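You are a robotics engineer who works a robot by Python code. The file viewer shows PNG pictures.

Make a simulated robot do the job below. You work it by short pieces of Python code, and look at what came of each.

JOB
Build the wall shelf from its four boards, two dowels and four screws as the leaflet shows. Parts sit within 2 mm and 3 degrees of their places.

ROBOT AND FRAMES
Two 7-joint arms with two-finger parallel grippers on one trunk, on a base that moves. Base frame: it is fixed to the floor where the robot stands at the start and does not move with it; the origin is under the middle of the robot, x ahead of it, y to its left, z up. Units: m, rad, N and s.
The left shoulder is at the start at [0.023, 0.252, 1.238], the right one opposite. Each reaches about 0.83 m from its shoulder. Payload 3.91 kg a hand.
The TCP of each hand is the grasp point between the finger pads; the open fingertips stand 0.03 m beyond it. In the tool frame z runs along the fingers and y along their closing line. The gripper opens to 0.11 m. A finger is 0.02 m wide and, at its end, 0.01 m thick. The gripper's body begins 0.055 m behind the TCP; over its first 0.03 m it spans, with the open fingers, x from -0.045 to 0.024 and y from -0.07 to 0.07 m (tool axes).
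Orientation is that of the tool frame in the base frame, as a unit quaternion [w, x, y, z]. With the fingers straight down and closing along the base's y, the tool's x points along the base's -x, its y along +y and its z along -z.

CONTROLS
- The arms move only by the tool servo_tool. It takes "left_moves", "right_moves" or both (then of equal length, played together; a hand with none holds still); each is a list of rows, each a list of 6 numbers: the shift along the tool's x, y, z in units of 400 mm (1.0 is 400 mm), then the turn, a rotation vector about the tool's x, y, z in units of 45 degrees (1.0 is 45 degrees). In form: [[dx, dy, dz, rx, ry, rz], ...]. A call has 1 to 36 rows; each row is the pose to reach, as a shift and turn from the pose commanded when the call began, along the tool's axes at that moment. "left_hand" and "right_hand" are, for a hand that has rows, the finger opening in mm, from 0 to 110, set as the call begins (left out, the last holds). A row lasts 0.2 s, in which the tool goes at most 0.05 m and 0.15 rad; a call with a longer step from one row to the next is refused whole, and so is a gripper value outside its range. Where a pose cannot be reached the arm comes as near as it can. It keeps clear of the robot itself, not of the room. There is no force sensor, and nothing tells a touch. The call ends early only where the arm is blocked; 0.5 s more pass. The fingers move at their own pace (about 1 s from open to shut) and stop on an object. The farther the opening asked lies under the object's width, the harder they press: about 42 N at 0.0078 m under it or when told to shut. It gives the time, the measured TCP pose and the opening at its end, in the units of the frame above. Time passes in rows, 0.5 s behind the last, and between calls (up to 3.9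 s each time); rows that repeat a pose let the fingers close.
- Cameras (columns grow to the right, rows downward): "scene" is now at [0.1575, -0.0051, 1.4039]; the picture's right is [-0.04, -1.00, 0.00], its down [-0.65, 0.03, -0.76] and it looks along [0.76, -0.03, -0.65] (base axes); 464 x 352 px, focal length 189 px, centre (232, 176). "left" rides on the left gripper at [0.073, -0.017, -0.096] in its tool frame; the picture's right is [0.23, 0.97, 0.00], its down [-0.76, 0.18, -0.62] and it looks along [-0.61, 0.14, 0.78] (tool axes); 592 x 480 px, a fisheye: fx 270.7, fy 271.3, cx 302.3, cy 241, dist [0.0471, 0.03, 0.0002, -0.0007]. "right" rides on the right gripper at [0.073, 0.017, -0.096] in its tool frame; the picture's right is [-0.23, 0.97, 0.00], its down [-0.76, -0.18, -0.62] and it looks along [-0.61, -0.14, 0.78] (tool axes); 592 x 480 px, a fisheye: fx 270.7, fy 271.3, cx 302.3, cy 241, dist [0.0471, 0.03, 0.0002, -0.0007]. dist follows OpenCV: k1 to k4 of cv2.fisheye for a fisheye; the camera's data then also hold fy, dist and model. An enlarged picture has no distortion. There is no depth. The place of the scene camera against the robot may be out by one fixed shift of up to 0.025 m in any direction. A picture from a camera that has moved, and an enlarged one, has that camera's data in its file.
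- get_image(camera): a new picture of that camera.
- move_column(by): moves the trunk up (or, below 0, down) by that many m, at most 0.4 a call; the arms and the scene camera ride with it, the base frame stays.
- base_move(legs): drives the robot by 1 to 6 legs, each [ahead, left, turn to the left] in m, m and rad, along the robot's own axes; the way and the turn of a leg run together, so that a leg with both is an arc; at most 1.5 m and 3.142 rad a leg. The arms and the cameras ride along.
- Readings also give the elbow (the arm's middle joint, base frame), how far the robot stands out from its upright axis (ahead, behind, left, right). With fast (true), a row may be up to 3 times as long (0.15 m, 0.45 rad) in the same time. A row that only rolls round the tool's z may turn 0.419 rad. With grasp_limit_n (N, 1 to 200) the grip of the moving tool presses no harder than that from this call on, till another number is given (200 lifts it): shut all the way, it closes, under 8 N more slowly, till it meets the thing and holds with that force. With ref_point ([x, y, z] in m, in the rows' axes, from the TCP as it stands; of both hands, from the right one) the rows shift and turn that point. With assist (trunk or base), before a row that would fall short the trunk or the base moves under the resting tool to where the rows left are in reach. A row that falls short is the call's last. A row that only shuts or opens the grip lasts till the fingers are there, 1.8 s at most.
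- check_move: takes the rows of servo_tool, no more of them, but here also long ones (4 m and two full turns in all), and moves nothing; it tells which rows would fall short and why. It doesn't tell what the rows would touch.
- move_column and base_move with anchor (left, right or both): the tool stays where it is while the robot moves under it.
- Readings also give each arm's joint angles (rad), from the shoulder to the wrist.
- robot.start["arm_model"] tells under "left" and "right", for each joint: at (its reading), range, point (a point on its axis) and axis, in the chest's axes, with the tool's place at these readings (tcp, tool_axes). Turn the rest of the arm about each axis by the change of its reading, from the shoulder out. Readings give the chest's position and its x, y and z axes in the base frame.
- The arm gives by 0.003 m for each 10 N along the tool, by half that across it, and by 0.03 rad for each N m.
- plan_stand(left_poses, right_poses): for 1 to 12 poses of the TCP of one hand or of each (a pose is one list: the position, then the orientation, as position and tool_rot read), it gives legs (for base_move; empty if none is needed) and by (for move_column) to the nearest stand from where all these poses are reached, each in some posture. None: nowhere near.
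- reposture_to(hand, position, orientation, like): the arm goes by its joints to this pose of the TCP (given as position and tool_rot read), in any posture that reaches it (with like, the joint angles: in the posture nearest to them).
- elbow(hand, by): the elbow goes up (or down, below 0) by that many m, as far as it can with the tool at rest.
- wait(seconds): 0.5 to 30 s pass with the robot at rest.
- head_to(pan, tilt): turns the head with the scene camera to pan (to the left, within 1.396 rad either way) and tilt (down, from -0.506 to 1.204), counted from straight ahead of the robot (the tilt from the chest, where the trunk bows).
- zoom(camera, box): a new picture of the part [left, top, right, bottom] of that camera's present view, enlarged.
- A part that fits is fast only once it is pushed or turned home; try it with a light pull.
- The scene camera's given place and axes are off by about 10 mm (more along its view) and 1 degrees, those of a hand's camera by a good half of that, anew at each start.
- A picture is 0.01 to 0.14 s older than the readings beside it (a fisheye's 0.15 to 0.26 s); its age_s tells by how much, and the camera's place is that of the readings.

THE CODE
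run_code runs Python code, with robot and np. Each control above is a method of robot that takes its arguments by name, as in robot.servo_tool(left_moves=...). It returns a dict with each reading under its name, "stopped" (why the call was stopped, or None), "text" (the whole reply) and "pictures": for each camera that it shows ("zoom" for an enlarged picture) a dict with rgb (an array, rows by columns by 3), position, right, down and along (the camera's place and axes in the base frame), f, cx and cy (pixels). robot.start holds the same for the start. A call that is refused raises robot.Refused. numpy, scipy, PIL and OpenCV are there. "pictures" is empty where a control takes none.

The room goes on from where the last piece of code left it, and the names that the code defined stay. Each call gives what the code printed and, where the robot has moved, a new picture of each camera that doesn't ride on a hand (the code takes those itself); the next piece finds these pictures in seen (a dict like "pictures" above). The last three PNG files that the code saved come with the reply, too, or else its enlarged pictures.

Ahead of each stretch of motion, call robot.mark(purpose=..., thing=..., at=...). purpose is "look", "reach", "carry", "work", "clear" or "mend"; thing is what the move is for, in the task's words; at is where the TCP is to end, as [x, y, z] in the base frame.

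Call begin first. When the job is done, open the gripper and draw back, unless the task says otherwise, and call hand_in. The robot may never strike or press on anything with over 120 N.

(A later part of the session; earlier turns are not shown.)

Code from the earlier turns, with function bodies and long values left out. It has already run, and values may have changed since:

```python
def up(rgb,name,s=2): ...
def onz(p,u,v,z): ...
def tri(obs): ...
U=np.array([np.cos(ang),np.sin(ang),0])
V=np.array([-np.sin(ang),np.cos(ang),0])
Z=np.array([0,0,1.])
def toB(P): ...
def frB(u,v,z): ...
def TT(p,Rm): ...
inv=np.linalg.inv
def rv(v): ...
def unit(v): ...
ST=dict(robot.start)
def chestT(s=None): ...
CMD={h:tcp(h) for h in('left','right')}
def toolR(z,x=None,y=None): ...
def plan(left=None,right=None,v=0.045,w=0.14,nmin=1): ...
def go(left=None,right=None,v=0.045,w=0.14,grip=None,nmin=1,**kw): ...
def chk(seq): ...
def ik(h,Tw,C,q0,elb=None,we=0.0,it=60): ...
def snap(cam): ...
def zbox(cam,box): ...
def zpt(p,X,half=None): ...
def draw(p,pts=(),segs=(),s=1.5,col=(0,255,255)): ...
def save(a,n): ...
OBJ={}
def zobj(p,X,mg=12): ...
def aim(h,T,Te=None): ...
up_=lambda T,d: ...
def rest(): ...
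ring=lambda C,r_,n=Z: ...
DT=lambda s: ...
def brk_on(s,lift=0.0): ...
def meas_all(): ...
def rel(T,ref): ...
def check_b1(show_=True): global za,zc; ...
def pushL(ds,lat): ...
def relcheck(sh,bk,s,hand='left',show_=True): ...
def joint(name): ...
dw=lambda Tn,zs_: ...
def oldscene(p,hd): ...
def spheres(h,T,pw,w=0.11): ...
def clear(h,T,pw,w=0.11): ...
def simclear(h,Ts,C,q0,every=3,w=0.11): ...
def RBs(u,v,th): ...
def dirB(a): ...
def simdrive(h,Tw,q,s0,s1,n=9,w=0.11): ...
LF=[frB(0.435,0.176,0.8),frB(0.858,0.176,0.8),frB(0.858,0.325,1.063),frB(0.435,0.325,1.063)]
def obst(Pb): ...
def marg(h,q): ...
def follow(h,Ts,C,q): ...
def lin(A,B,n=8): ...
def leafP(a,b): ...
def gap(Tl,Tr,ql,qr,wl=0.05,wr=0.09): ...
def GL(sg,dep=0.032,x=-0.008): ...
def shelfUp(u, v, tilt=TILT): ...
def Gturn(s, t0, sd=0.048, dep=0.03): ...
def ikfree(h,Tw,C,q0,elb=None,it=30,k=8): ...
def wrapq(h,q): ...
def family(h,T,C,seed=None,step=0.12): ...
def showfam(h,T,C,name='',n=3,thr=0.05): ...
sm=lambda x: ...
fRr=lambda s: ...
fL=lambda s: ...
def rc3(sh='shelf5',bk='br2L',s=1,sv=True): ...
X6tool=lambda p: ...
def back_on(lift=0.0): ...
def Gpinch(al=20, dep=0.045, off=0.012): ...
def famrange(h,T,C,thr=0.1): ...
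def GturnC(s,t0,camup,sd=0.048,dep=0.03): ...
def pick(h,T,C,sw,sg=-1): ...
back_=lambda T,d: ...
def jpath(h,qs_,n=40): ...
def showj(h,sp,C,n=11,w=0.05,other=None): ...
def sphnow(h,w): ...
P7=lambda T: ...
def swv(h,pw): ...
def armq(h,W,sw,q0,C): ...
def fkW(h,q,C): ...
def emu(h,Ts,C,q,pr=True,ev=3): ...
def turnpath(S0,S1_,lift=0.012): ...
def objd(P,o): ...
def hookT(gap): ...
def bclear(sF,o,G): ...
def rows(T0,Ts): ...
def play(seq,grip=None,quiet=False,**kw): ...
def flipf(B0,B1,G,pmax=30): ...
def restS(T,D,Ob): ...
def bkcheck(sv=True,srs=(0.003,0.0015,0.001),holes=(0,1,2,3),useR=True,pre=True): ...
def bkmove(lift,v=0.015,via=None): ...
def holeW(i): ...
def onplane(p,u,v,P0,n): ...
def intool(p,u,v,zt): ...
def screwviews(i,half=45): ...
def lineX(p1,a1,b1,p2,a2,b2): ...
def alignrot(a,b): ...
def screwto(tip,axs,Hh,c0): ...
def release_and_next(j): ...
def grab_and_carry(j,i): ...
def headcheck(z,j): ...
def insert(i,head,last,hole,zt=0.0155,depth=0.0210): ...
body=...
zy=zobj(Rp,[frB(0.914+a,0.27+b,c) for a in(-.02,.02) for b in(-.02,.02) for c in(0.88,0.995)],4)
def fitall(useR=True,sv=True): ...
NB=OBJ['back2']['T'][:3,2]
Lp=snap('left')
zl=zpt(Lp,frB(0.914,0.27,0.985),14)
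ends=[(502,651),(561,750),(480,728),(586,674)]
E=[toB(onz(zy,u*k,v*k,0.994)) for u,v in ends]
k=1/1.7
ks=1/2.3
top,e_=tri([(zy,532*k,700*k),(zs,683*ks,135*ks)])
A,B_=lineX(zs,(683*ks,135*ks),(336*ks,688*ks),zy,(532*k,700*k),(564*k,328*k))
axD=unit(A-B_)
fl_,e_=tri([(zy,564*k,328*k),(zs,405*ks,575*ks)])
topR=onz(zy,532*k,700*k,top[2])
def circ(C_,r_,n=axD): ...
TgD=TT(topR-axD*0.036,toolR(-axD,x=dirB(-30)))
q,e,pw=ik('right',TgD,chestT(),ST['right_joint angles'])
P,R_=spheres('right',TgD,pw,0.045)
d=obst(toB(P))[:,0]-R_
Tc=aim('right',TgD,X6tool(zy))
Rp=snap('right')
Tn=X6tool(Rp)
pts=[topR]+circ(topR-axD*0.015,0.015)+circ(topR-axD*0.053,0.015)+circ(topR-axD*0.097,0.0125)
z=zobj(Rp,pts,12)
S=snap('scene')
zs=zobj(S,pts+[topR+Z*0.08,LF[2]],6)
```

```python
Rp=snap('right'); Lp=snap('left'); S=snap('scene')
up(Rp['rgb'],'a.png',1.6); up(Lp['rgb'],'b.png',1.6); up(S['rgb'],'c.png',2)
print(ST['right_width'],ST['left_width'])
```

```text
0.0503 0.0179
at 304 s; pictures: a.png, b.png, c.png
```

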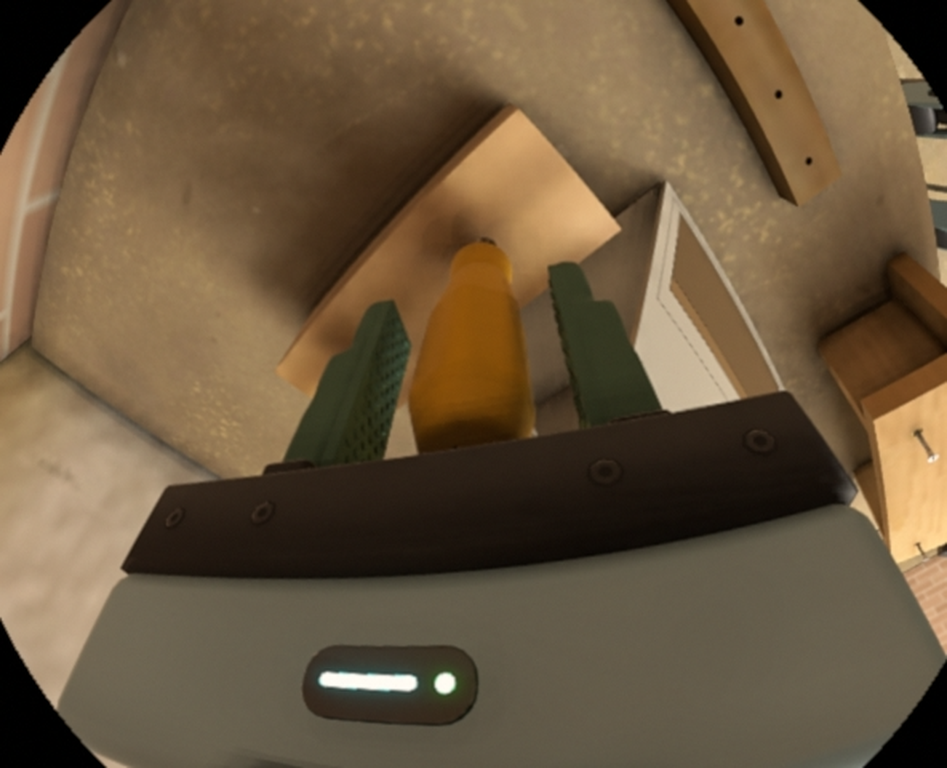

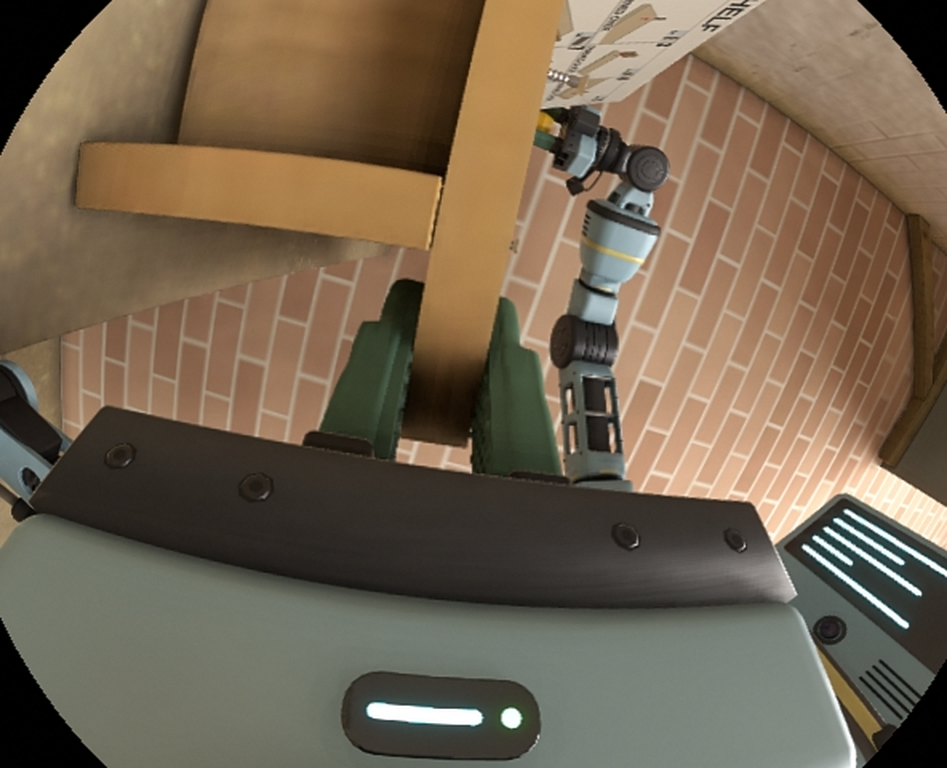

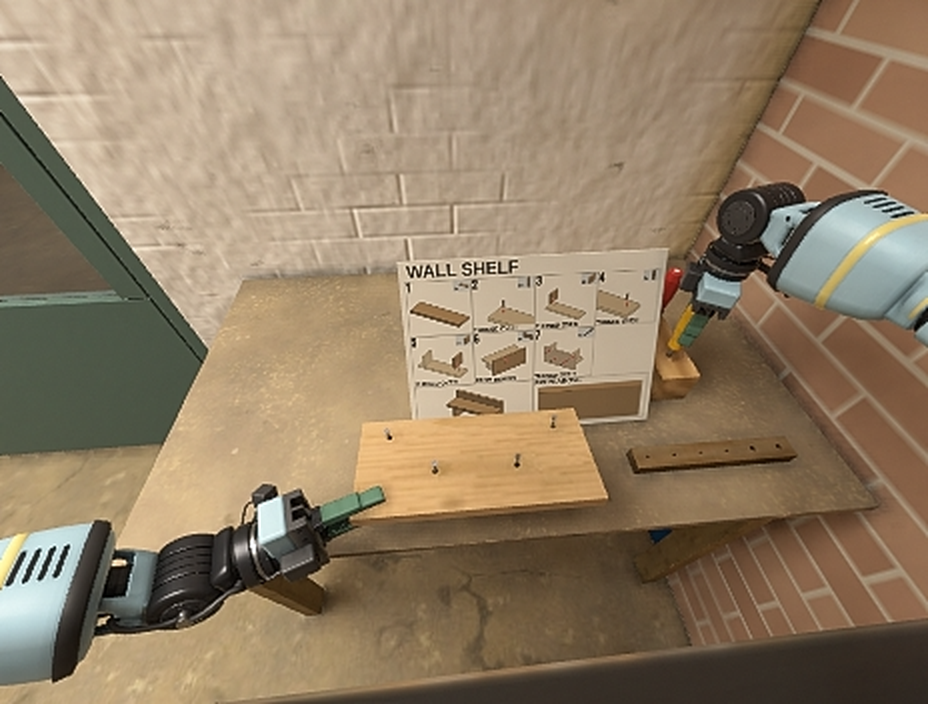

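```python
z=zbox('scene',[255,160,333,219]); up(z['rgb'],'a.png',2)
Tn=X6tool(Rp); z=zbox('right',[215,125,375,285])
C0=Tn[:3,3]; zt=Tn[:3,2]
segs=[]
for d in(-0.02,0,0.02,0.04):
    c=[C0+zt*d+0.015*(np.cos(t)*Tn[:3,0]+np.sin(t)*Tn[:3,1]) for t in np.linspace(0,2*np.pi,25)]
    segs+=list(zip(c[:-1],c[1:]))
segs.append((C0-zt*0.02,C0+zt*0.1))
save(draw(z,segs=segs,s=1.5),'b.png')
print(rel(Tn,TgD), rel(CMD['right'],TgD), toB(topR), axD)
```

```text
[ 1.3  -1.02 -0.16  0.34  0.01 -0.2 ] [ 0.75 -1.19 -0.36  0.28  0.13 -0.2 ] [0.9134 0.2688 0.9954] [0.0116 0.0063 0.9999]
at 304 s; pictures: a.png, b.png
```

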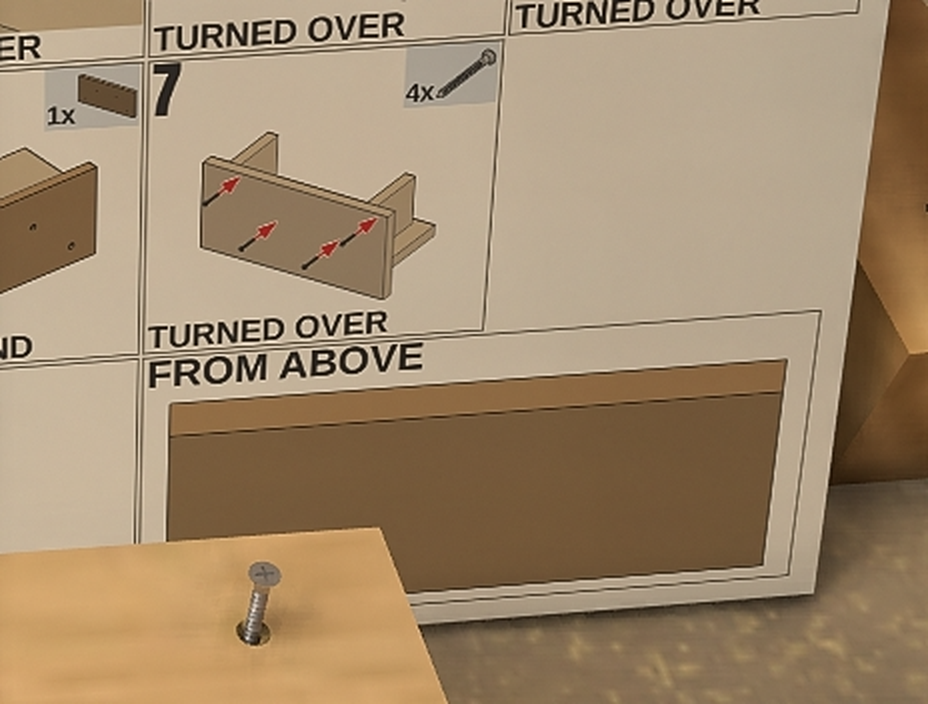

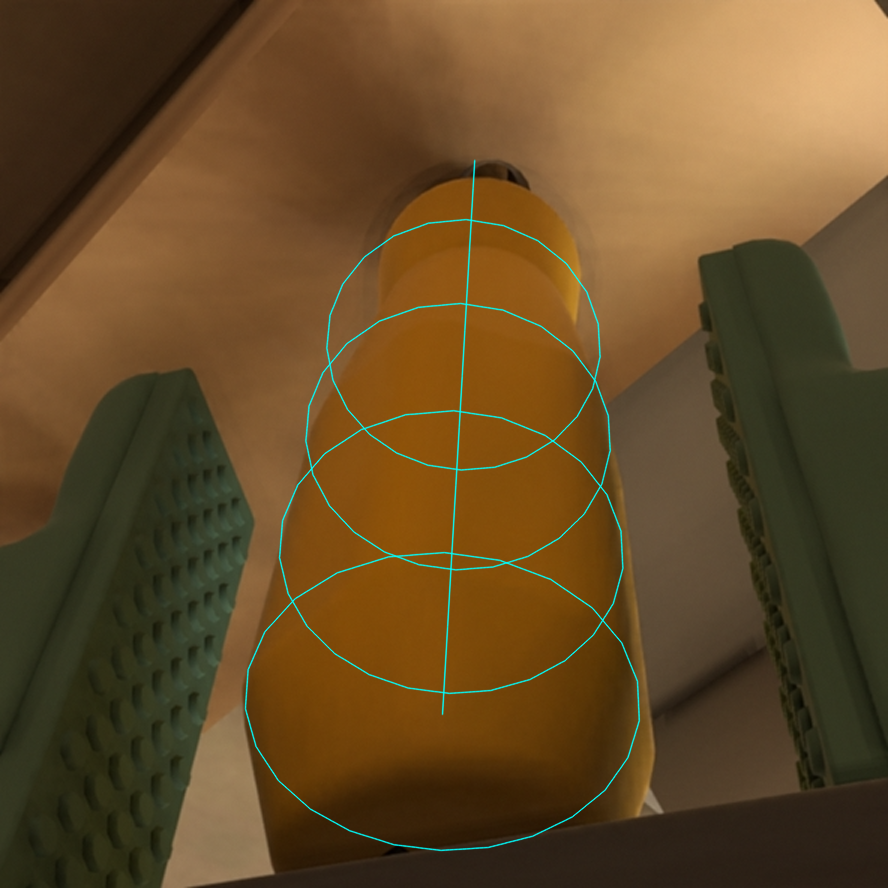

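```python
robot.mark(purpose='reach',thing='screwdriver',at=list(TgD[:3,3]))
T1=CMD['right']@TT([-0.0010,0.0009,0.0],np.eye(3))
r=play({'right':[T1.copy()]*6},grip={'right':0})
Rp=snap('right'); Tn=X6tool(Rp); TgripD=CMD['right'].copy(); TgripDn=Tn.copy(); qgripD=list(ST['right_joint angles'])
def dview(Rp,name,box=[215,125,375,285]):
    Tn=X6tool(Rp); z=zbox('right',box); C0=Tn[:3,3]; zt=Tn[:3,2]; segs=[]
    for d in(-0.02,0,0.02):
        c=[C0+zt*d+0.015*(np.cos(t)*Tn[:3,0]+np.sin(t)*Tn[:3,1]) for t in np.linspace(0,2*np.pi,25)]
        segs+=list(zip(c[:-1],c[1:]))
    segs.append((C0-zt*0.02,C0+zt*0.16)); save(draw(z,segs=segs,s=1.5),name); return z
dview(Rp,'a.png'); S=snap('scene'); up(zpt(S,Tn[:3,3]-Z*0.04,30)['rgb'],'b.png',2)
```

```text
right B [0.9118 0.2697 0.9603] err [-0.7  1.4  0.6  3.7 -1.   0.5] w 0.027 elb [ 0.968 -0.032  1.179] q [1.492, 0.848, -1.358, 1.121, 1.41, -1.491, -0.777]
at 305 s; pictures: scene, a.png, b.png
```

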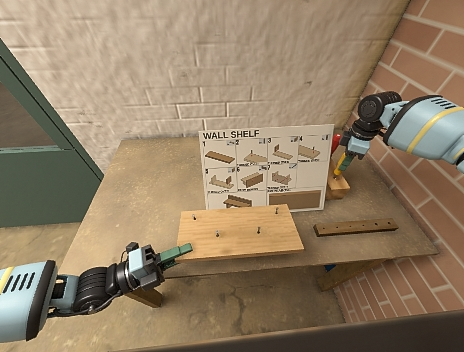

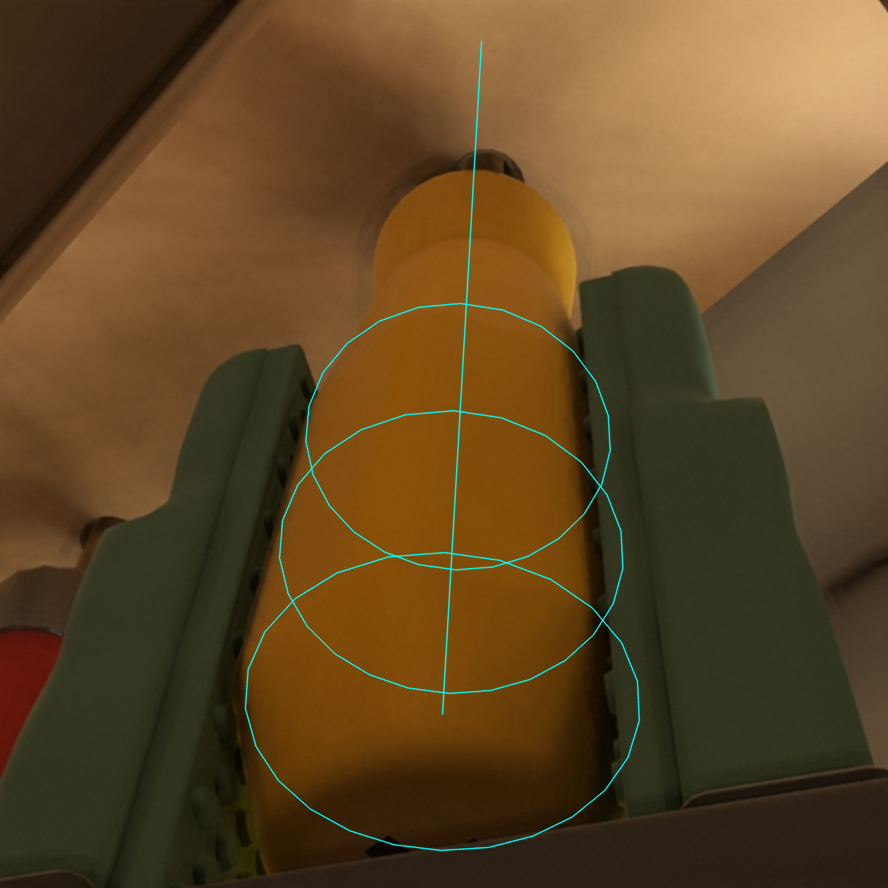

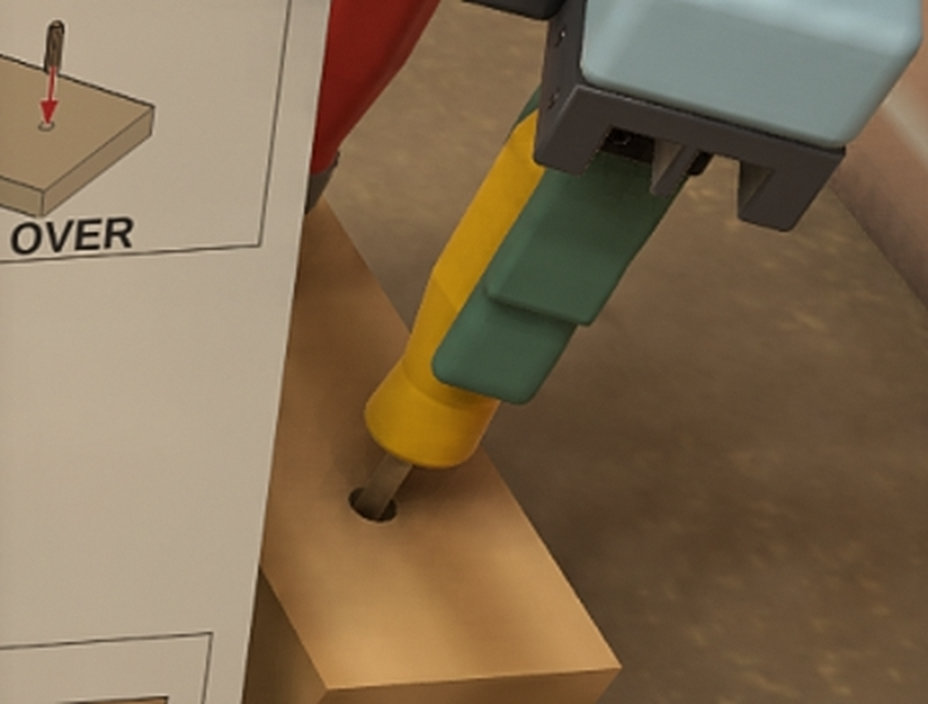

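```python
ZgripScene=zpt(S,Tn[:3,3]-Z*0.07,20); ZgripR=zbox('right',[255,130,345,220])
T1=back_(CMD['right'],0.10)
seq=plan(right=T1,v=0.03); chk(seq)
robot.mark(purpose='carry',thing='screwdriver',at=list(T1[:3,3]))
r=play(seq); rest()
Rp=snap('right'); Tn=X6tool(Rp); dview(Rp,'a.png',[265,115,355,205]); S=snap('scene'); zS=zpt(S,Tn[:3,3]-Z*0.12,25); 
save(draw(zS,segs=[(Tn[:3,3],Tn[:3,3]+Tn[:3,2]*0.15)],pts=[Tn[:3,3]+Tn[:3,2]*d for d in(0.1,0.13,0.14,0.15,0.16,0.17)],s=2),'b.png')
```

```text
every row is in reach
right B [0.9125 0.2692 1.0602] err [-0.9  0.   0.5  3.7 -1.   0.5] w 0.027 elb [ 0.974 -0.028  1.221] q [1.658, 0.873, -1.33, 1.169, 1.447, -1.681, -0.756]
at 307 s; pictures: scene, a.png, b.png
```

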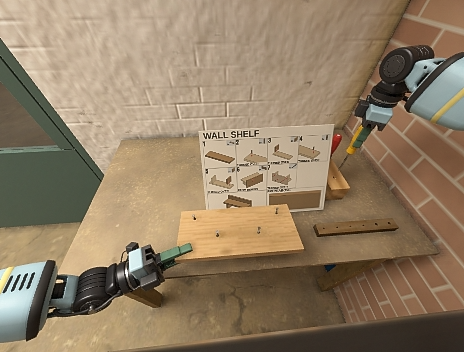

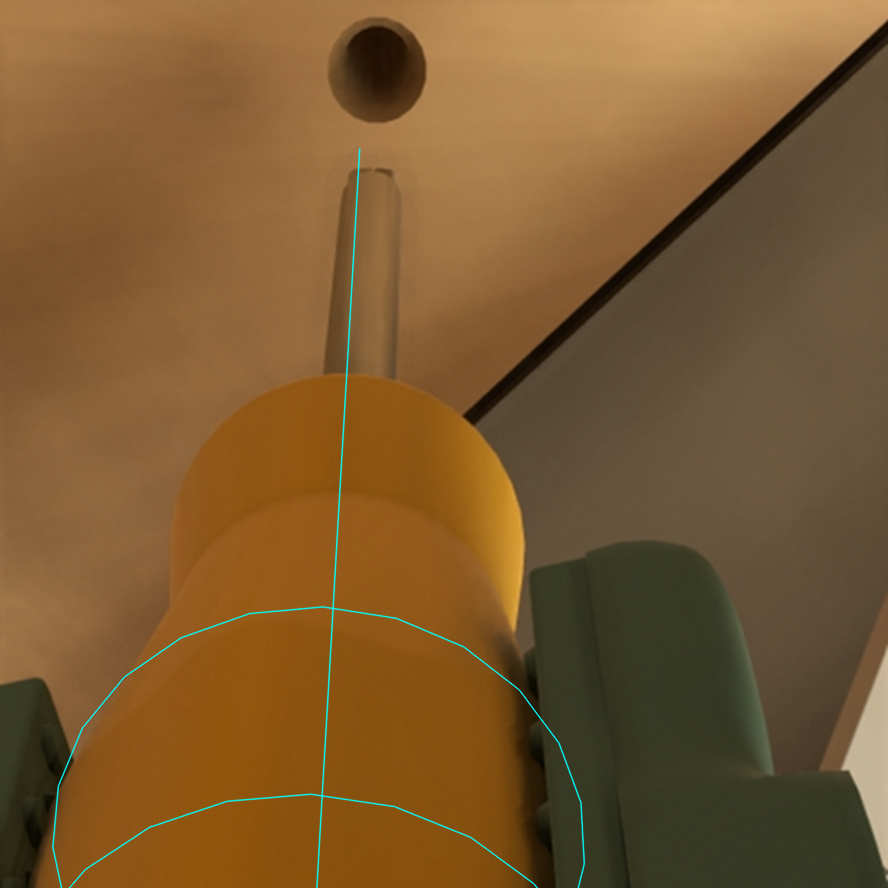

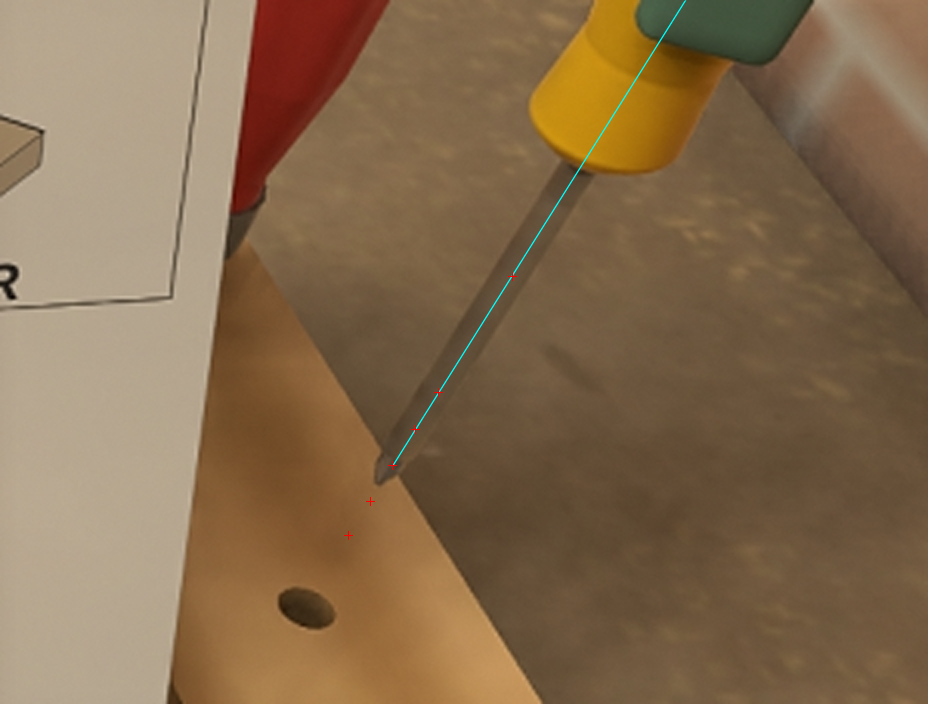

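```python
tipg=Tn[:3,3]+Tn[:3,2]*0.155
zR=zpt(Rp,tipg,20); zS=zpt(S,tipg,8)
save(draw(zR,pts=[tipg],s=1.5),'a.png'); save(draw(zS,pts=[tipg],s=2),'b.png'); PtipA=(zR,zS,Tn.copy()); RpLift=Rp; TliftD=CMD['right'].copy()
print([ (j['range']) for j in robot.start['arm_model']['right']['joints']] if 'joints' in robot.start['arm_model']['right'] else robot.start['arm_model']['right'])
```

```text
{'at': [1.35385, 0.7854, -1.18176, 2.3274, -1.75318, 1.82753, -1.68337], 'range': [[-1.15192, 2.96706], [-0.40143, 2.56563], [-2.56563, 2.56563], [0.03491, 2.51327], [-2.86234, 2.86234], [-2.00713, 2.00713], [-3.00197, 3.00197]], 'point': [[0.02, -0.182, 0.0], [0.02, -0.252, 0.0], [0.0889, -0.3226, -0.0152], [0.2714, -0.4677, -0.0438], [0.3062, -0.3752, -0.0157], [0.3167, -0.1744, 0.041], [0.3289, -0.1744, -0.0126]], 'axis': [[0.0, -1.0, 0.0], [-0.2153, 0.0, -0.9766], [0.6905, -0.7071, -0.1522], [-0.0627, -0.2682, 0.9613], [0.05, 0.9612, 0.2714], [-0.9689, 0.1126, -0.2205], [0.2218, -0.0003, -0.9751]], 'slides': [False, False, False, False, False, False, False], 'tcp': [0.3588, -0.1744, -0.1443], 'tool_axes': [[-0.9751, 0.0003, -0.2218], [0.0004, 1.0, -0.0003], [0.2218, -0.0003, -0.9751]]}
at 307 s; pictures: a.png, b.png
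```

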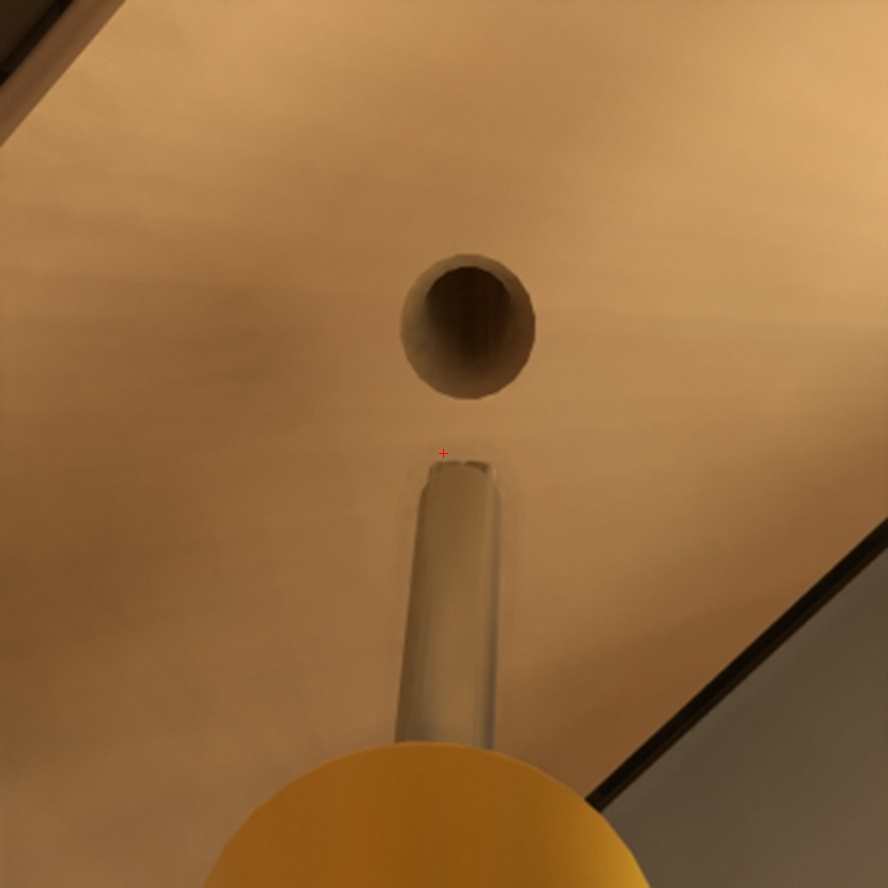

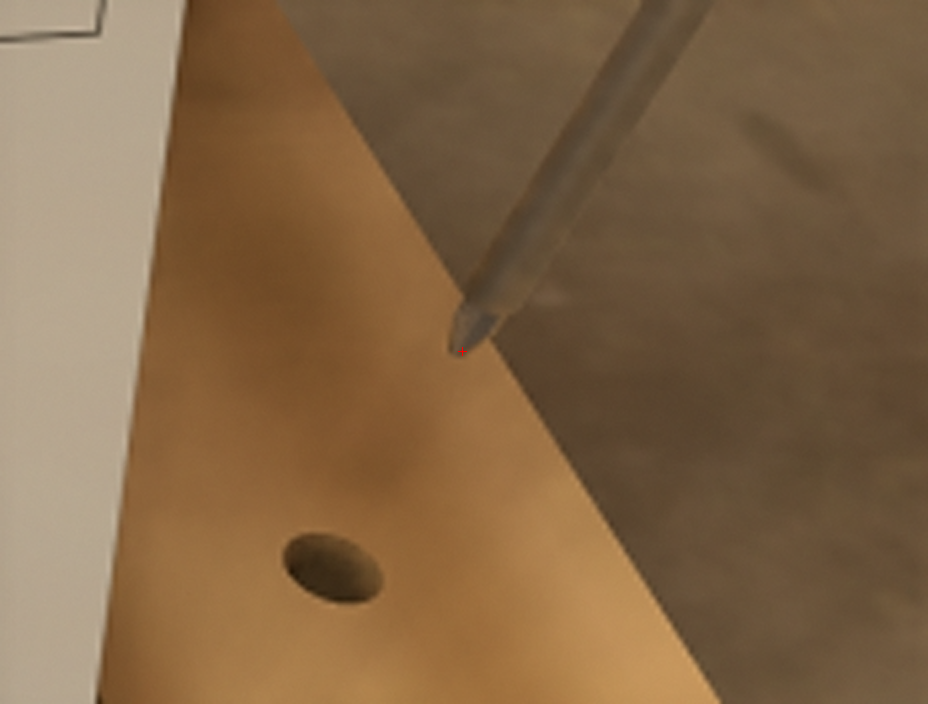

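```python
X,res=tri([(zR,460/1.5,486/1.5),(zS,458/2,357/2)]); tipL=(inv(Tn)@np.r_[X,1])[:3]; print(tipL*1000,res)
X2,res=tri([(zR,459/1.5,508/1.5),(zS,484/2,305/2)]); print((inv(Tn)@np.r_[X2,1])[:3]*1000,res)
print('shaft at handle',intool(zR,445/1.5,743/1.5,0.102)*1000)
def Tscrew(i,a,h):  # tool pose with tip h above the board at hole i, tool x along dirB(a)
    R_=toolR(-NB,x=dirB(a)); return TT(holeW(i)+NB*h-R_@tipL,R_)
C=chestT(); q=ST['right_joint angles']
for a in(120,):
    Th=Tscrew(3,a,0.036)
    K1=TT(frB([0.895,0.17,1.085]),toolR(-Z,x=dirB(0))); K2=TT(frB([0.77,0.125,1.115]),toolR(-unit(Z+NB),x=dirB(60)))
    seq=plan(right=[K1,K2,Th]); out=emu('right',seq['right'],C,q,ev=3); chk(seq)
    print([tuple(toB(T[:3,:3]@tipL+T[:3,3]).round(3)) for T in seq['right'][::3]])
for i in range(4): print(i,famrange('right',Tscrew(i,-90,0.02),C)); print(i,famrange('right',Tscrew(i,-90,0.0),C))
```

```text
[ -1.3909   1.1598 154.3087] [0.001, 0.001]
[ -1.3294   1.0456 146.6469] [0.0003, 0.0003]
shaft at handle [ -2.3588   0.4433 102.    ]
Traceback (most recent call last):
  File "code185", line 9, in <module>
    K1=TT(frB([0.895,0.17,1.085]),toolR(-Z,x=dirB(0))); K2=TT(frB([0.77,0.125,1.115]),toolR(-unit(Z+NB),x=dirB(60)))
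          ~~~^^^^^^^^^^^^^^^^^^^^
TypeError: frB() missing 2 required positional arguments: 'v' and 'z'
at 307 s; pictures: none, as the robot has not moved
```

```python
tipL=np.array([-0.0018,0.0010,0.1545])
for a in(120,):
    Th=Tscrew(3,a,0.036)
    K1=TT(frB(0.895,0.17,1.085),toolR(-Z,x=dirB(0))); K2=TT(frB(0.77,0.125,1.115),toolR(-unit(Z+NB),x=dirB(60)))
    seq=plan(right=[K1,K2,Th]); out=emu('right',seq['right'],C,q,ev=3); chk(seq)
    print([tuple(toB(T[:3,:3]@tipL+T[:3,3]).round(3).tolist()) for T in seq['right'][::3]])
for i in range(4): print(i,famrange('right',Tscrew(i,-90,0.02),C)); print(i,famrange('right',Tscrew(i,-90,0.0),C))
```

```text
0 e0.0000 [ 1.65  0.91 -1.33  1.24  1.46 -1.69 -0.78] sw 81 elb [ 0.98 -0.04  1.22] [0.054 0.034 0.13 ]
3 e0.0000 [ 1.64  1.12 -1.3   1.64  1.52 -1.72 -0.96] sw 82 elb [ 1.03 -0.09  1.23] [0.087 0.067 0.086]
6 e0.0000 [ 1.66  1.17 -1.29  1.85  1.59 -1.76 -1.2 ] sw 82 elb [ 1.03 -0.11  1.23] [0.124 0.12  0.077]
9 e0.0000 [ 1.68  1.09 -1.28  1.92  1.64 -1.81 -1.43] sw 81 elb [ 1.02 -0.08  1.23] [0.146 0.172 0.092]
12 e0.0000 [ 1.7   0.96 -1.27  1.94  1.67 -1.83 -1.69] sw 80 elb [ 1.   -0.05  1.23] [0.161 0.203 0.117]
15 e0.0000 [ 1.69  0.84 -1.28  1.91  1.68 -1.83 -1.99] sw 79 elb [ 0.97 -0.02  1.23] [0.149 0.218 0.146]
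18 e0.0000 [ 1.68  0.7  -1.29  1.84  1.66 -1.83 -2.33] sw 79 elb [0.93 0.01 1.22] [0.133 0.24  0.183]
21 e0.0000 [ 1.68  0.64 -1.3   1.81  1.66 -1.84 -2.47] sw 79 elb [0.91 0.02 1.22] [0.13  0.253 0.199]
22 e0.0000 [ 1.68  0.64 -1.3   1.81  1.66 -1.84 -2.47] sw 79 elb [0.91 0.02 1.22] [0.13  0.253 0.199]
every row is in reach
[(0.909, 0.258, 0.908), (0.898, 0.183, 0.927), (0.863, 0.136, 0.943), (0.811, 0.119, 0.956), (0.76, 0.112, 0.961), (0.713, 0.112, 0.957), (0.667, 0.117, 0.949), (0.649, 0.118, 0.946)]
0 sw 67..154 best 94 m0.40 [ 1.9  0.  -1.6  1.3  1.8 -1.6] elb [0.71 0.06 1.27]
0 sw 65..154 best 94 m0.41 [ 1.8  0.  -1.6  1.4  1.8 -1.6] elb [0.71 0.06 1.26]
1 sw 71..158 best 108 m0.61 [ 2.1  0.2 -1.8  1.8  2.  -1.4] elb [0.78 0.05 1.33]
1 sw 71..158 best 108 m0.61 [ 2.   0.2 -1.8  1.8  1.9 -1.4] elb [0.78 0.05 1.32]
2 sw 73..144 best 100 m0.52 [ 2.   0.6 -1.7  2.   1.9 -1.5] elb [0.89 0.02 1.31]
2 sw 74..145 best 98 m0.51 [ 1.9  0.6 -1.7  2.   1.8 -1.5] elb [0.89 0.03 1.29]
3 sw 73..138 best 110 m0.59 [ 2.2  0.6 -2.   1.8  1.9 -1.4] elb [0.91 0.   1.34]
3 sw 73..134 best 106 m0.61 [ 2.1  0.6 -1.9  1.9  1.9 -1.4] elb [0.91 0.01 1.31]
at 307 s; pictures: scene
```

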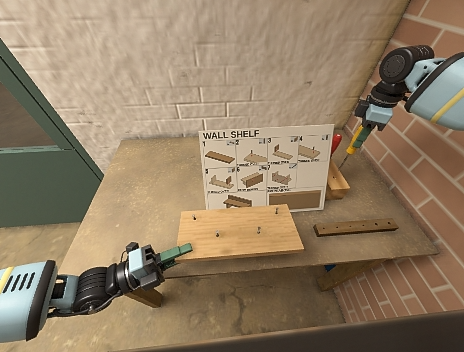

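```python
Th=Tscrew(3,60,0.032)
K1=TT(frB(0.895,0.17,1.085),toolR(-Z,x=dirB(-10))); K2=TT(frB(0.77,0.125,1.115),toolR(-unit(Z+NB),x=dirB(28)))
seq=plan(right=[K1,K2,Th]); chk(seq)
robot.mark(purpose='carry',thing='screwdriver to screw',at=list(Th[:3,3]))
r=play(seq); rest()
def dviews(i,hh=0.0205,sv=True):
    Rp=snap('right'); Lp=snap('left'); S=snap('scene'); Tn=X6tool(Rp); tp=Tn[:3,:3]@tipL+Tn[:3,3]; hd=holeW(i)+NB*hh; m=(tp+hd)/2
    zR=zpt(Rp,m,18); zS=zpt(S,(m+holeW(i))/2,13); zL=zpt(Lp,(m+holeW(i))/2,45 if i==0 else 28)
    if sv:
        save(draw(zR,pts=[tp,hd,holeW(i)],s=1.3),'a.png'); save(draw(zS,pts=[tp,hd,holeW(i)],s=2),'b.png'); save(draw(zL,pts=[tp,hd,holeW(i)],s=1.3),'c.png')
    return zR,zS,zL,Tn
zR,zS,zL,Tn=dviews(3)
```

```text
every row is in reach
right B [0.6496 0.1374 1.0942] err [-0.2 -1.1 -1.1 -3.7 -0.1 -7.2] w 0.027 elb [0.916 0.015 1.234] q [1.724, 0.654, -1.37, 1.813, 1.686, -1.789, -1.417]
at 311 s; pictures: scene, a.png, b.png, c.png
```

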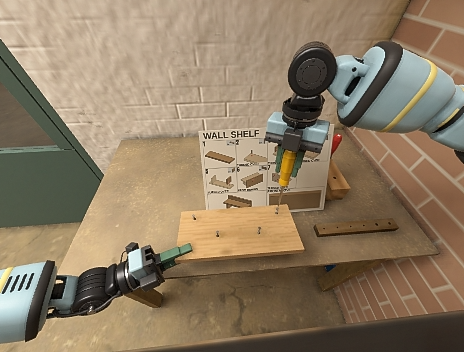

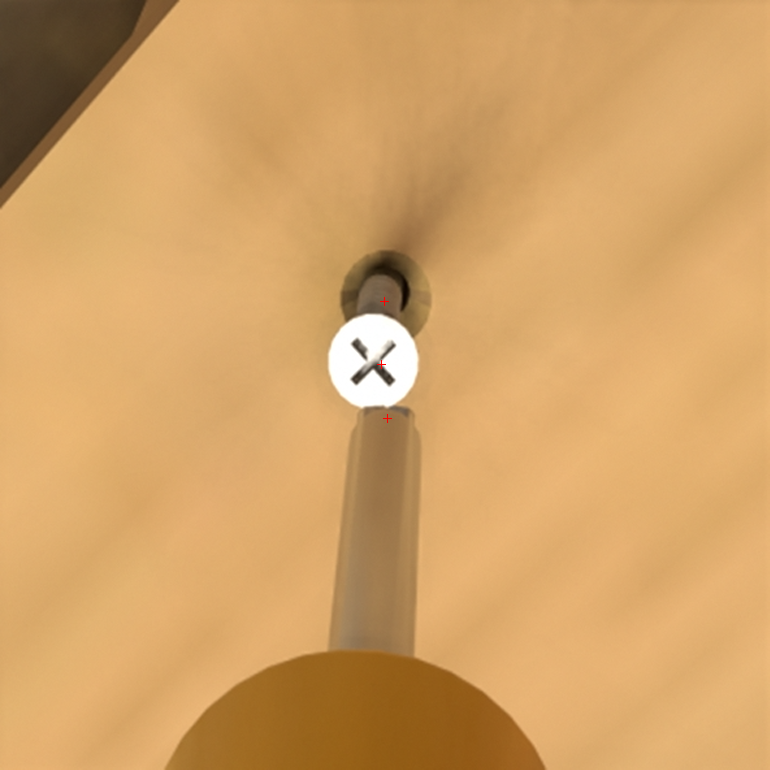

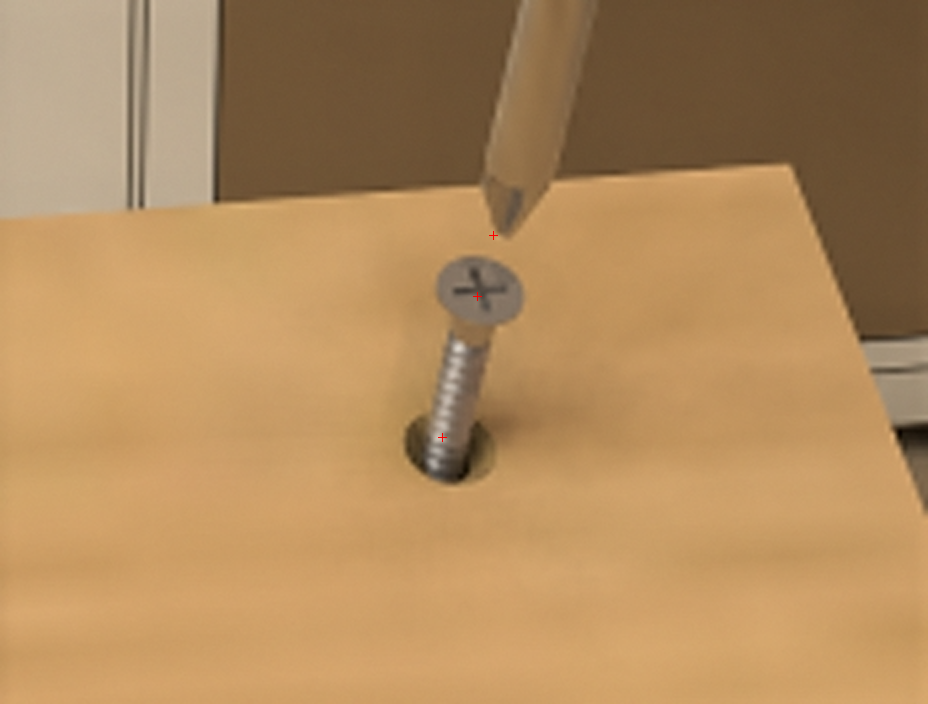

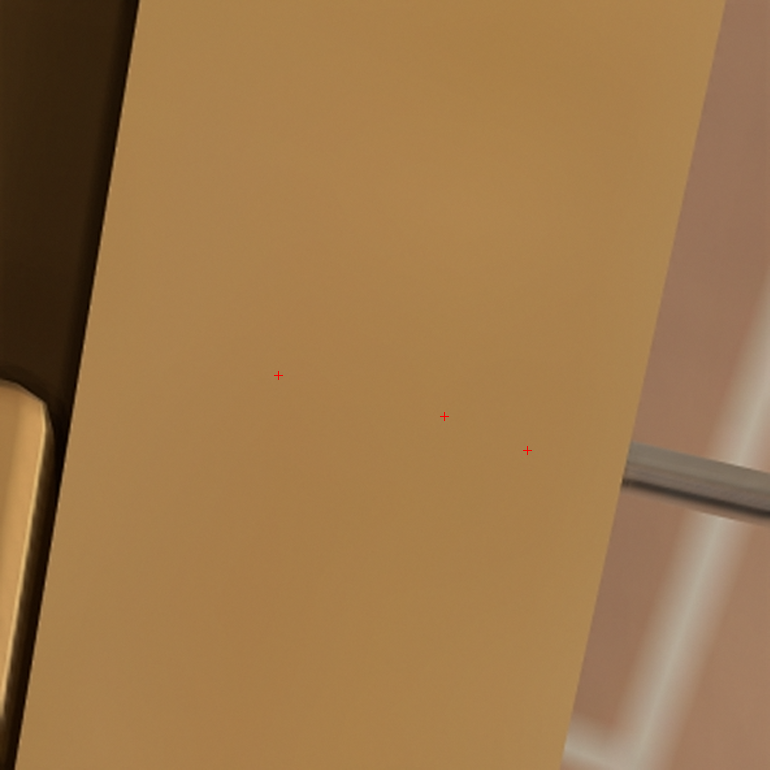

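```python
OBJsave={k:dict(v,T=v['T'].copy()) for k,v in OBJ.items()}
fitall(True,True)
```

```text
back vs seat [-0.39  0.71 -0.48  0.04  0.4   0.4 ] shelf moved [ 0.58  0.18  0.44 -0.09  0.13 -0.01] back moved [ 0.16 -0.06 -0.6  -0.25  0.47  0.42]
holes [array([-0.7, -0.1,  0.4]), array([-0.3,  0.3, -0.1]), array([-0.3,  1.1, -0.9]), array([-0.8,  1.6, -1.3])]
[0.2, 0.2, 0.5, 0.4, 0.6] [0.2, 0.1, 0.3, 0.6, 0.6, 0.1] [0.3, 1.6, 5.2, 1.4, 5.1, 0.7, 0.5]
at 311 s; pictures: a.png, b.png, c.png
```

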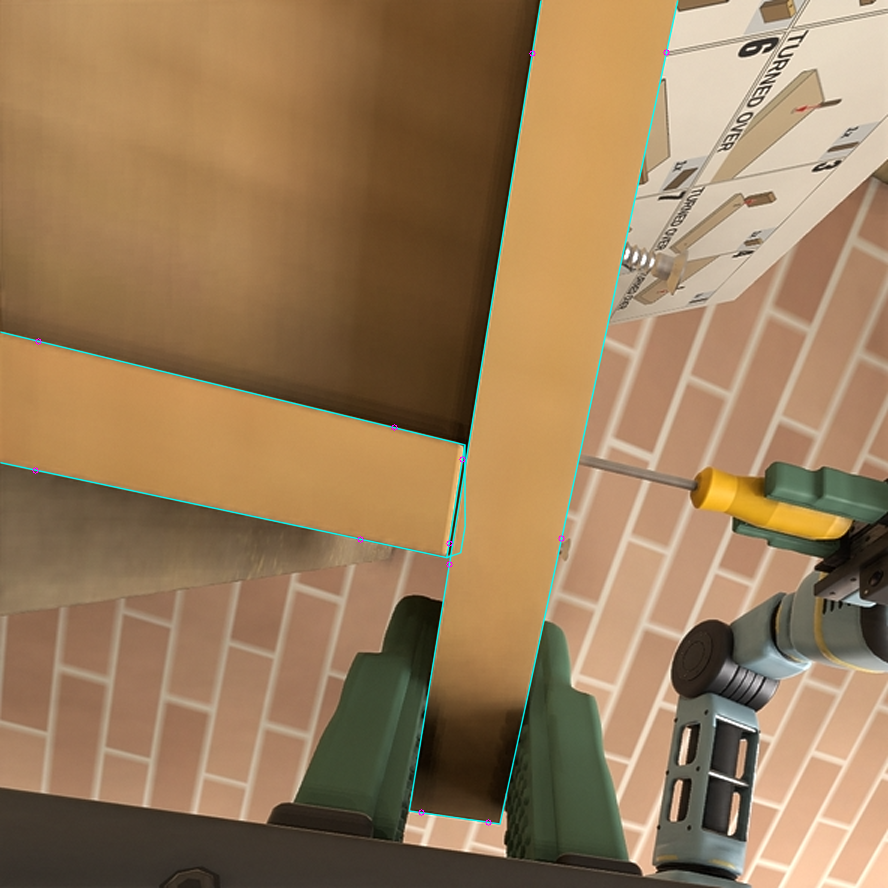

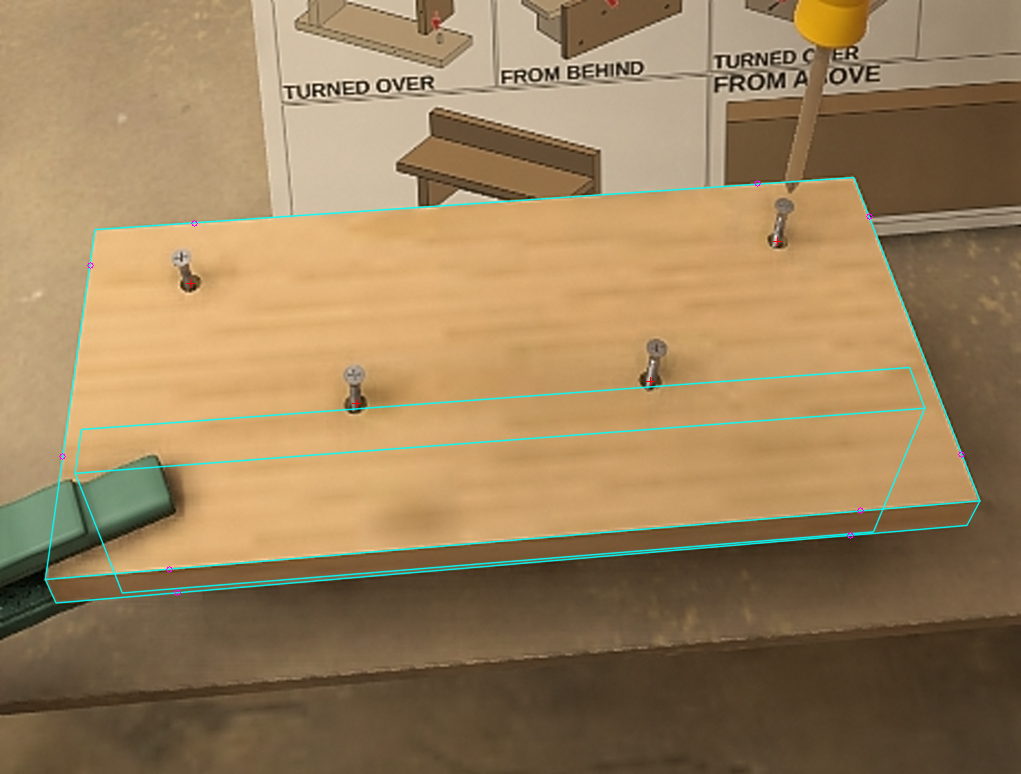

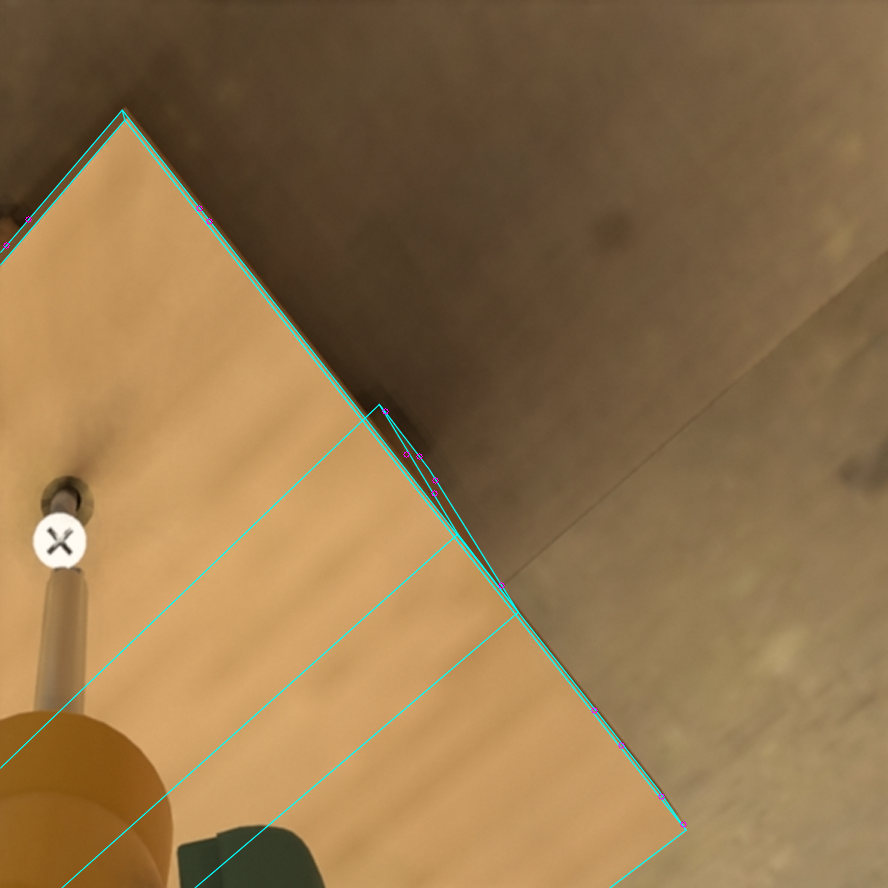

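```python
OBJ.clear(); OBJ.update(OBJsave)
BR=np.stack([U,np.cross(NB,U)/np.linalg.norm(np.cross(NB,U)),NB],1); BR[:,0]=np.cross(BR[:,1],NB)
Hd,r1=tri([(zR,373.5/1.3,361/1.3),(zS,480/2,290/2)]); Ho,r2=tri([(zR,386/1.3,297/1.3),(zS,450/2,446/2)]); Tp,r3=tri([(zR,388/1.3,420/1.3),(zS,505/2,238/2)])
print('head-hole',(Hd-Ho)@BR*1000,r1,r2,'tip-head',(Tp-Hd)@BR*1000,r3,'tip in tool',(inv(Tn)@np.r_[Tp,1])[:3]*1000,'hole vs model',(Ho-holeW(3))@BR*1000)
def crossang(p,a,b,P0): 
    d=(onplane(p,*a,P0,NB)-onplane(p,*b,P0,NB))@BR; return np.degrees(np.arctan2(d[1],d[0]))%90
print(crossang(zR,(353/1.3,341/1.3),(393/1.3,383/1.3),Hd),crossang(zR,(394/1.3,343/1.3),(353/1.3,382/1.3),Hd))
zt=zpt(snap('scene'),Tp,5); up(zt['rgb'],'a.png',2)
zt=zbox('right',[255,255,325,300]); up(zt['rgb'],'b.png',1.5)
# do rows about the tip's axis count as pure rolls?
Tt=TT(tipL,np.eye(3))
def rollT(T,deg,dz=0): return T@Tt@TT([0,0,dz],rv(np.array([0,0,np.radians(deg)])))@inv(Tt)
for kw in [dict(),dict(ref_point=[float(x) for x in tipL])]:
    try:
        mv=rows(CMD['right'],[rollT(CMD['right'],22.5*k) for k in range(1,10)]) if not kw else [[0,0,0,0,0,0.5*k] for k in range(1,10)]
        print(robot.check_move(right_moves=mv,**kw)['text'])
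    except Exception as e: print('ERR',e)
```

```text
head-hole [-0.4796  0.7568 21.8277] [0.0003, 0.0003] [0.0003, 0.0003] tip-head [-0.2077 -2.4103 10.4117] [0.0005, 0.0005] tip in tool [ -1.8279   1.5051 154.2866] hole vs model [ 0.5176 -0.1428 -0.9628]
1.2899381054402852 88.10214982236906
every row is in reach
every row is in reach
at 311 s; pictures: scene, a.png, b.png
```

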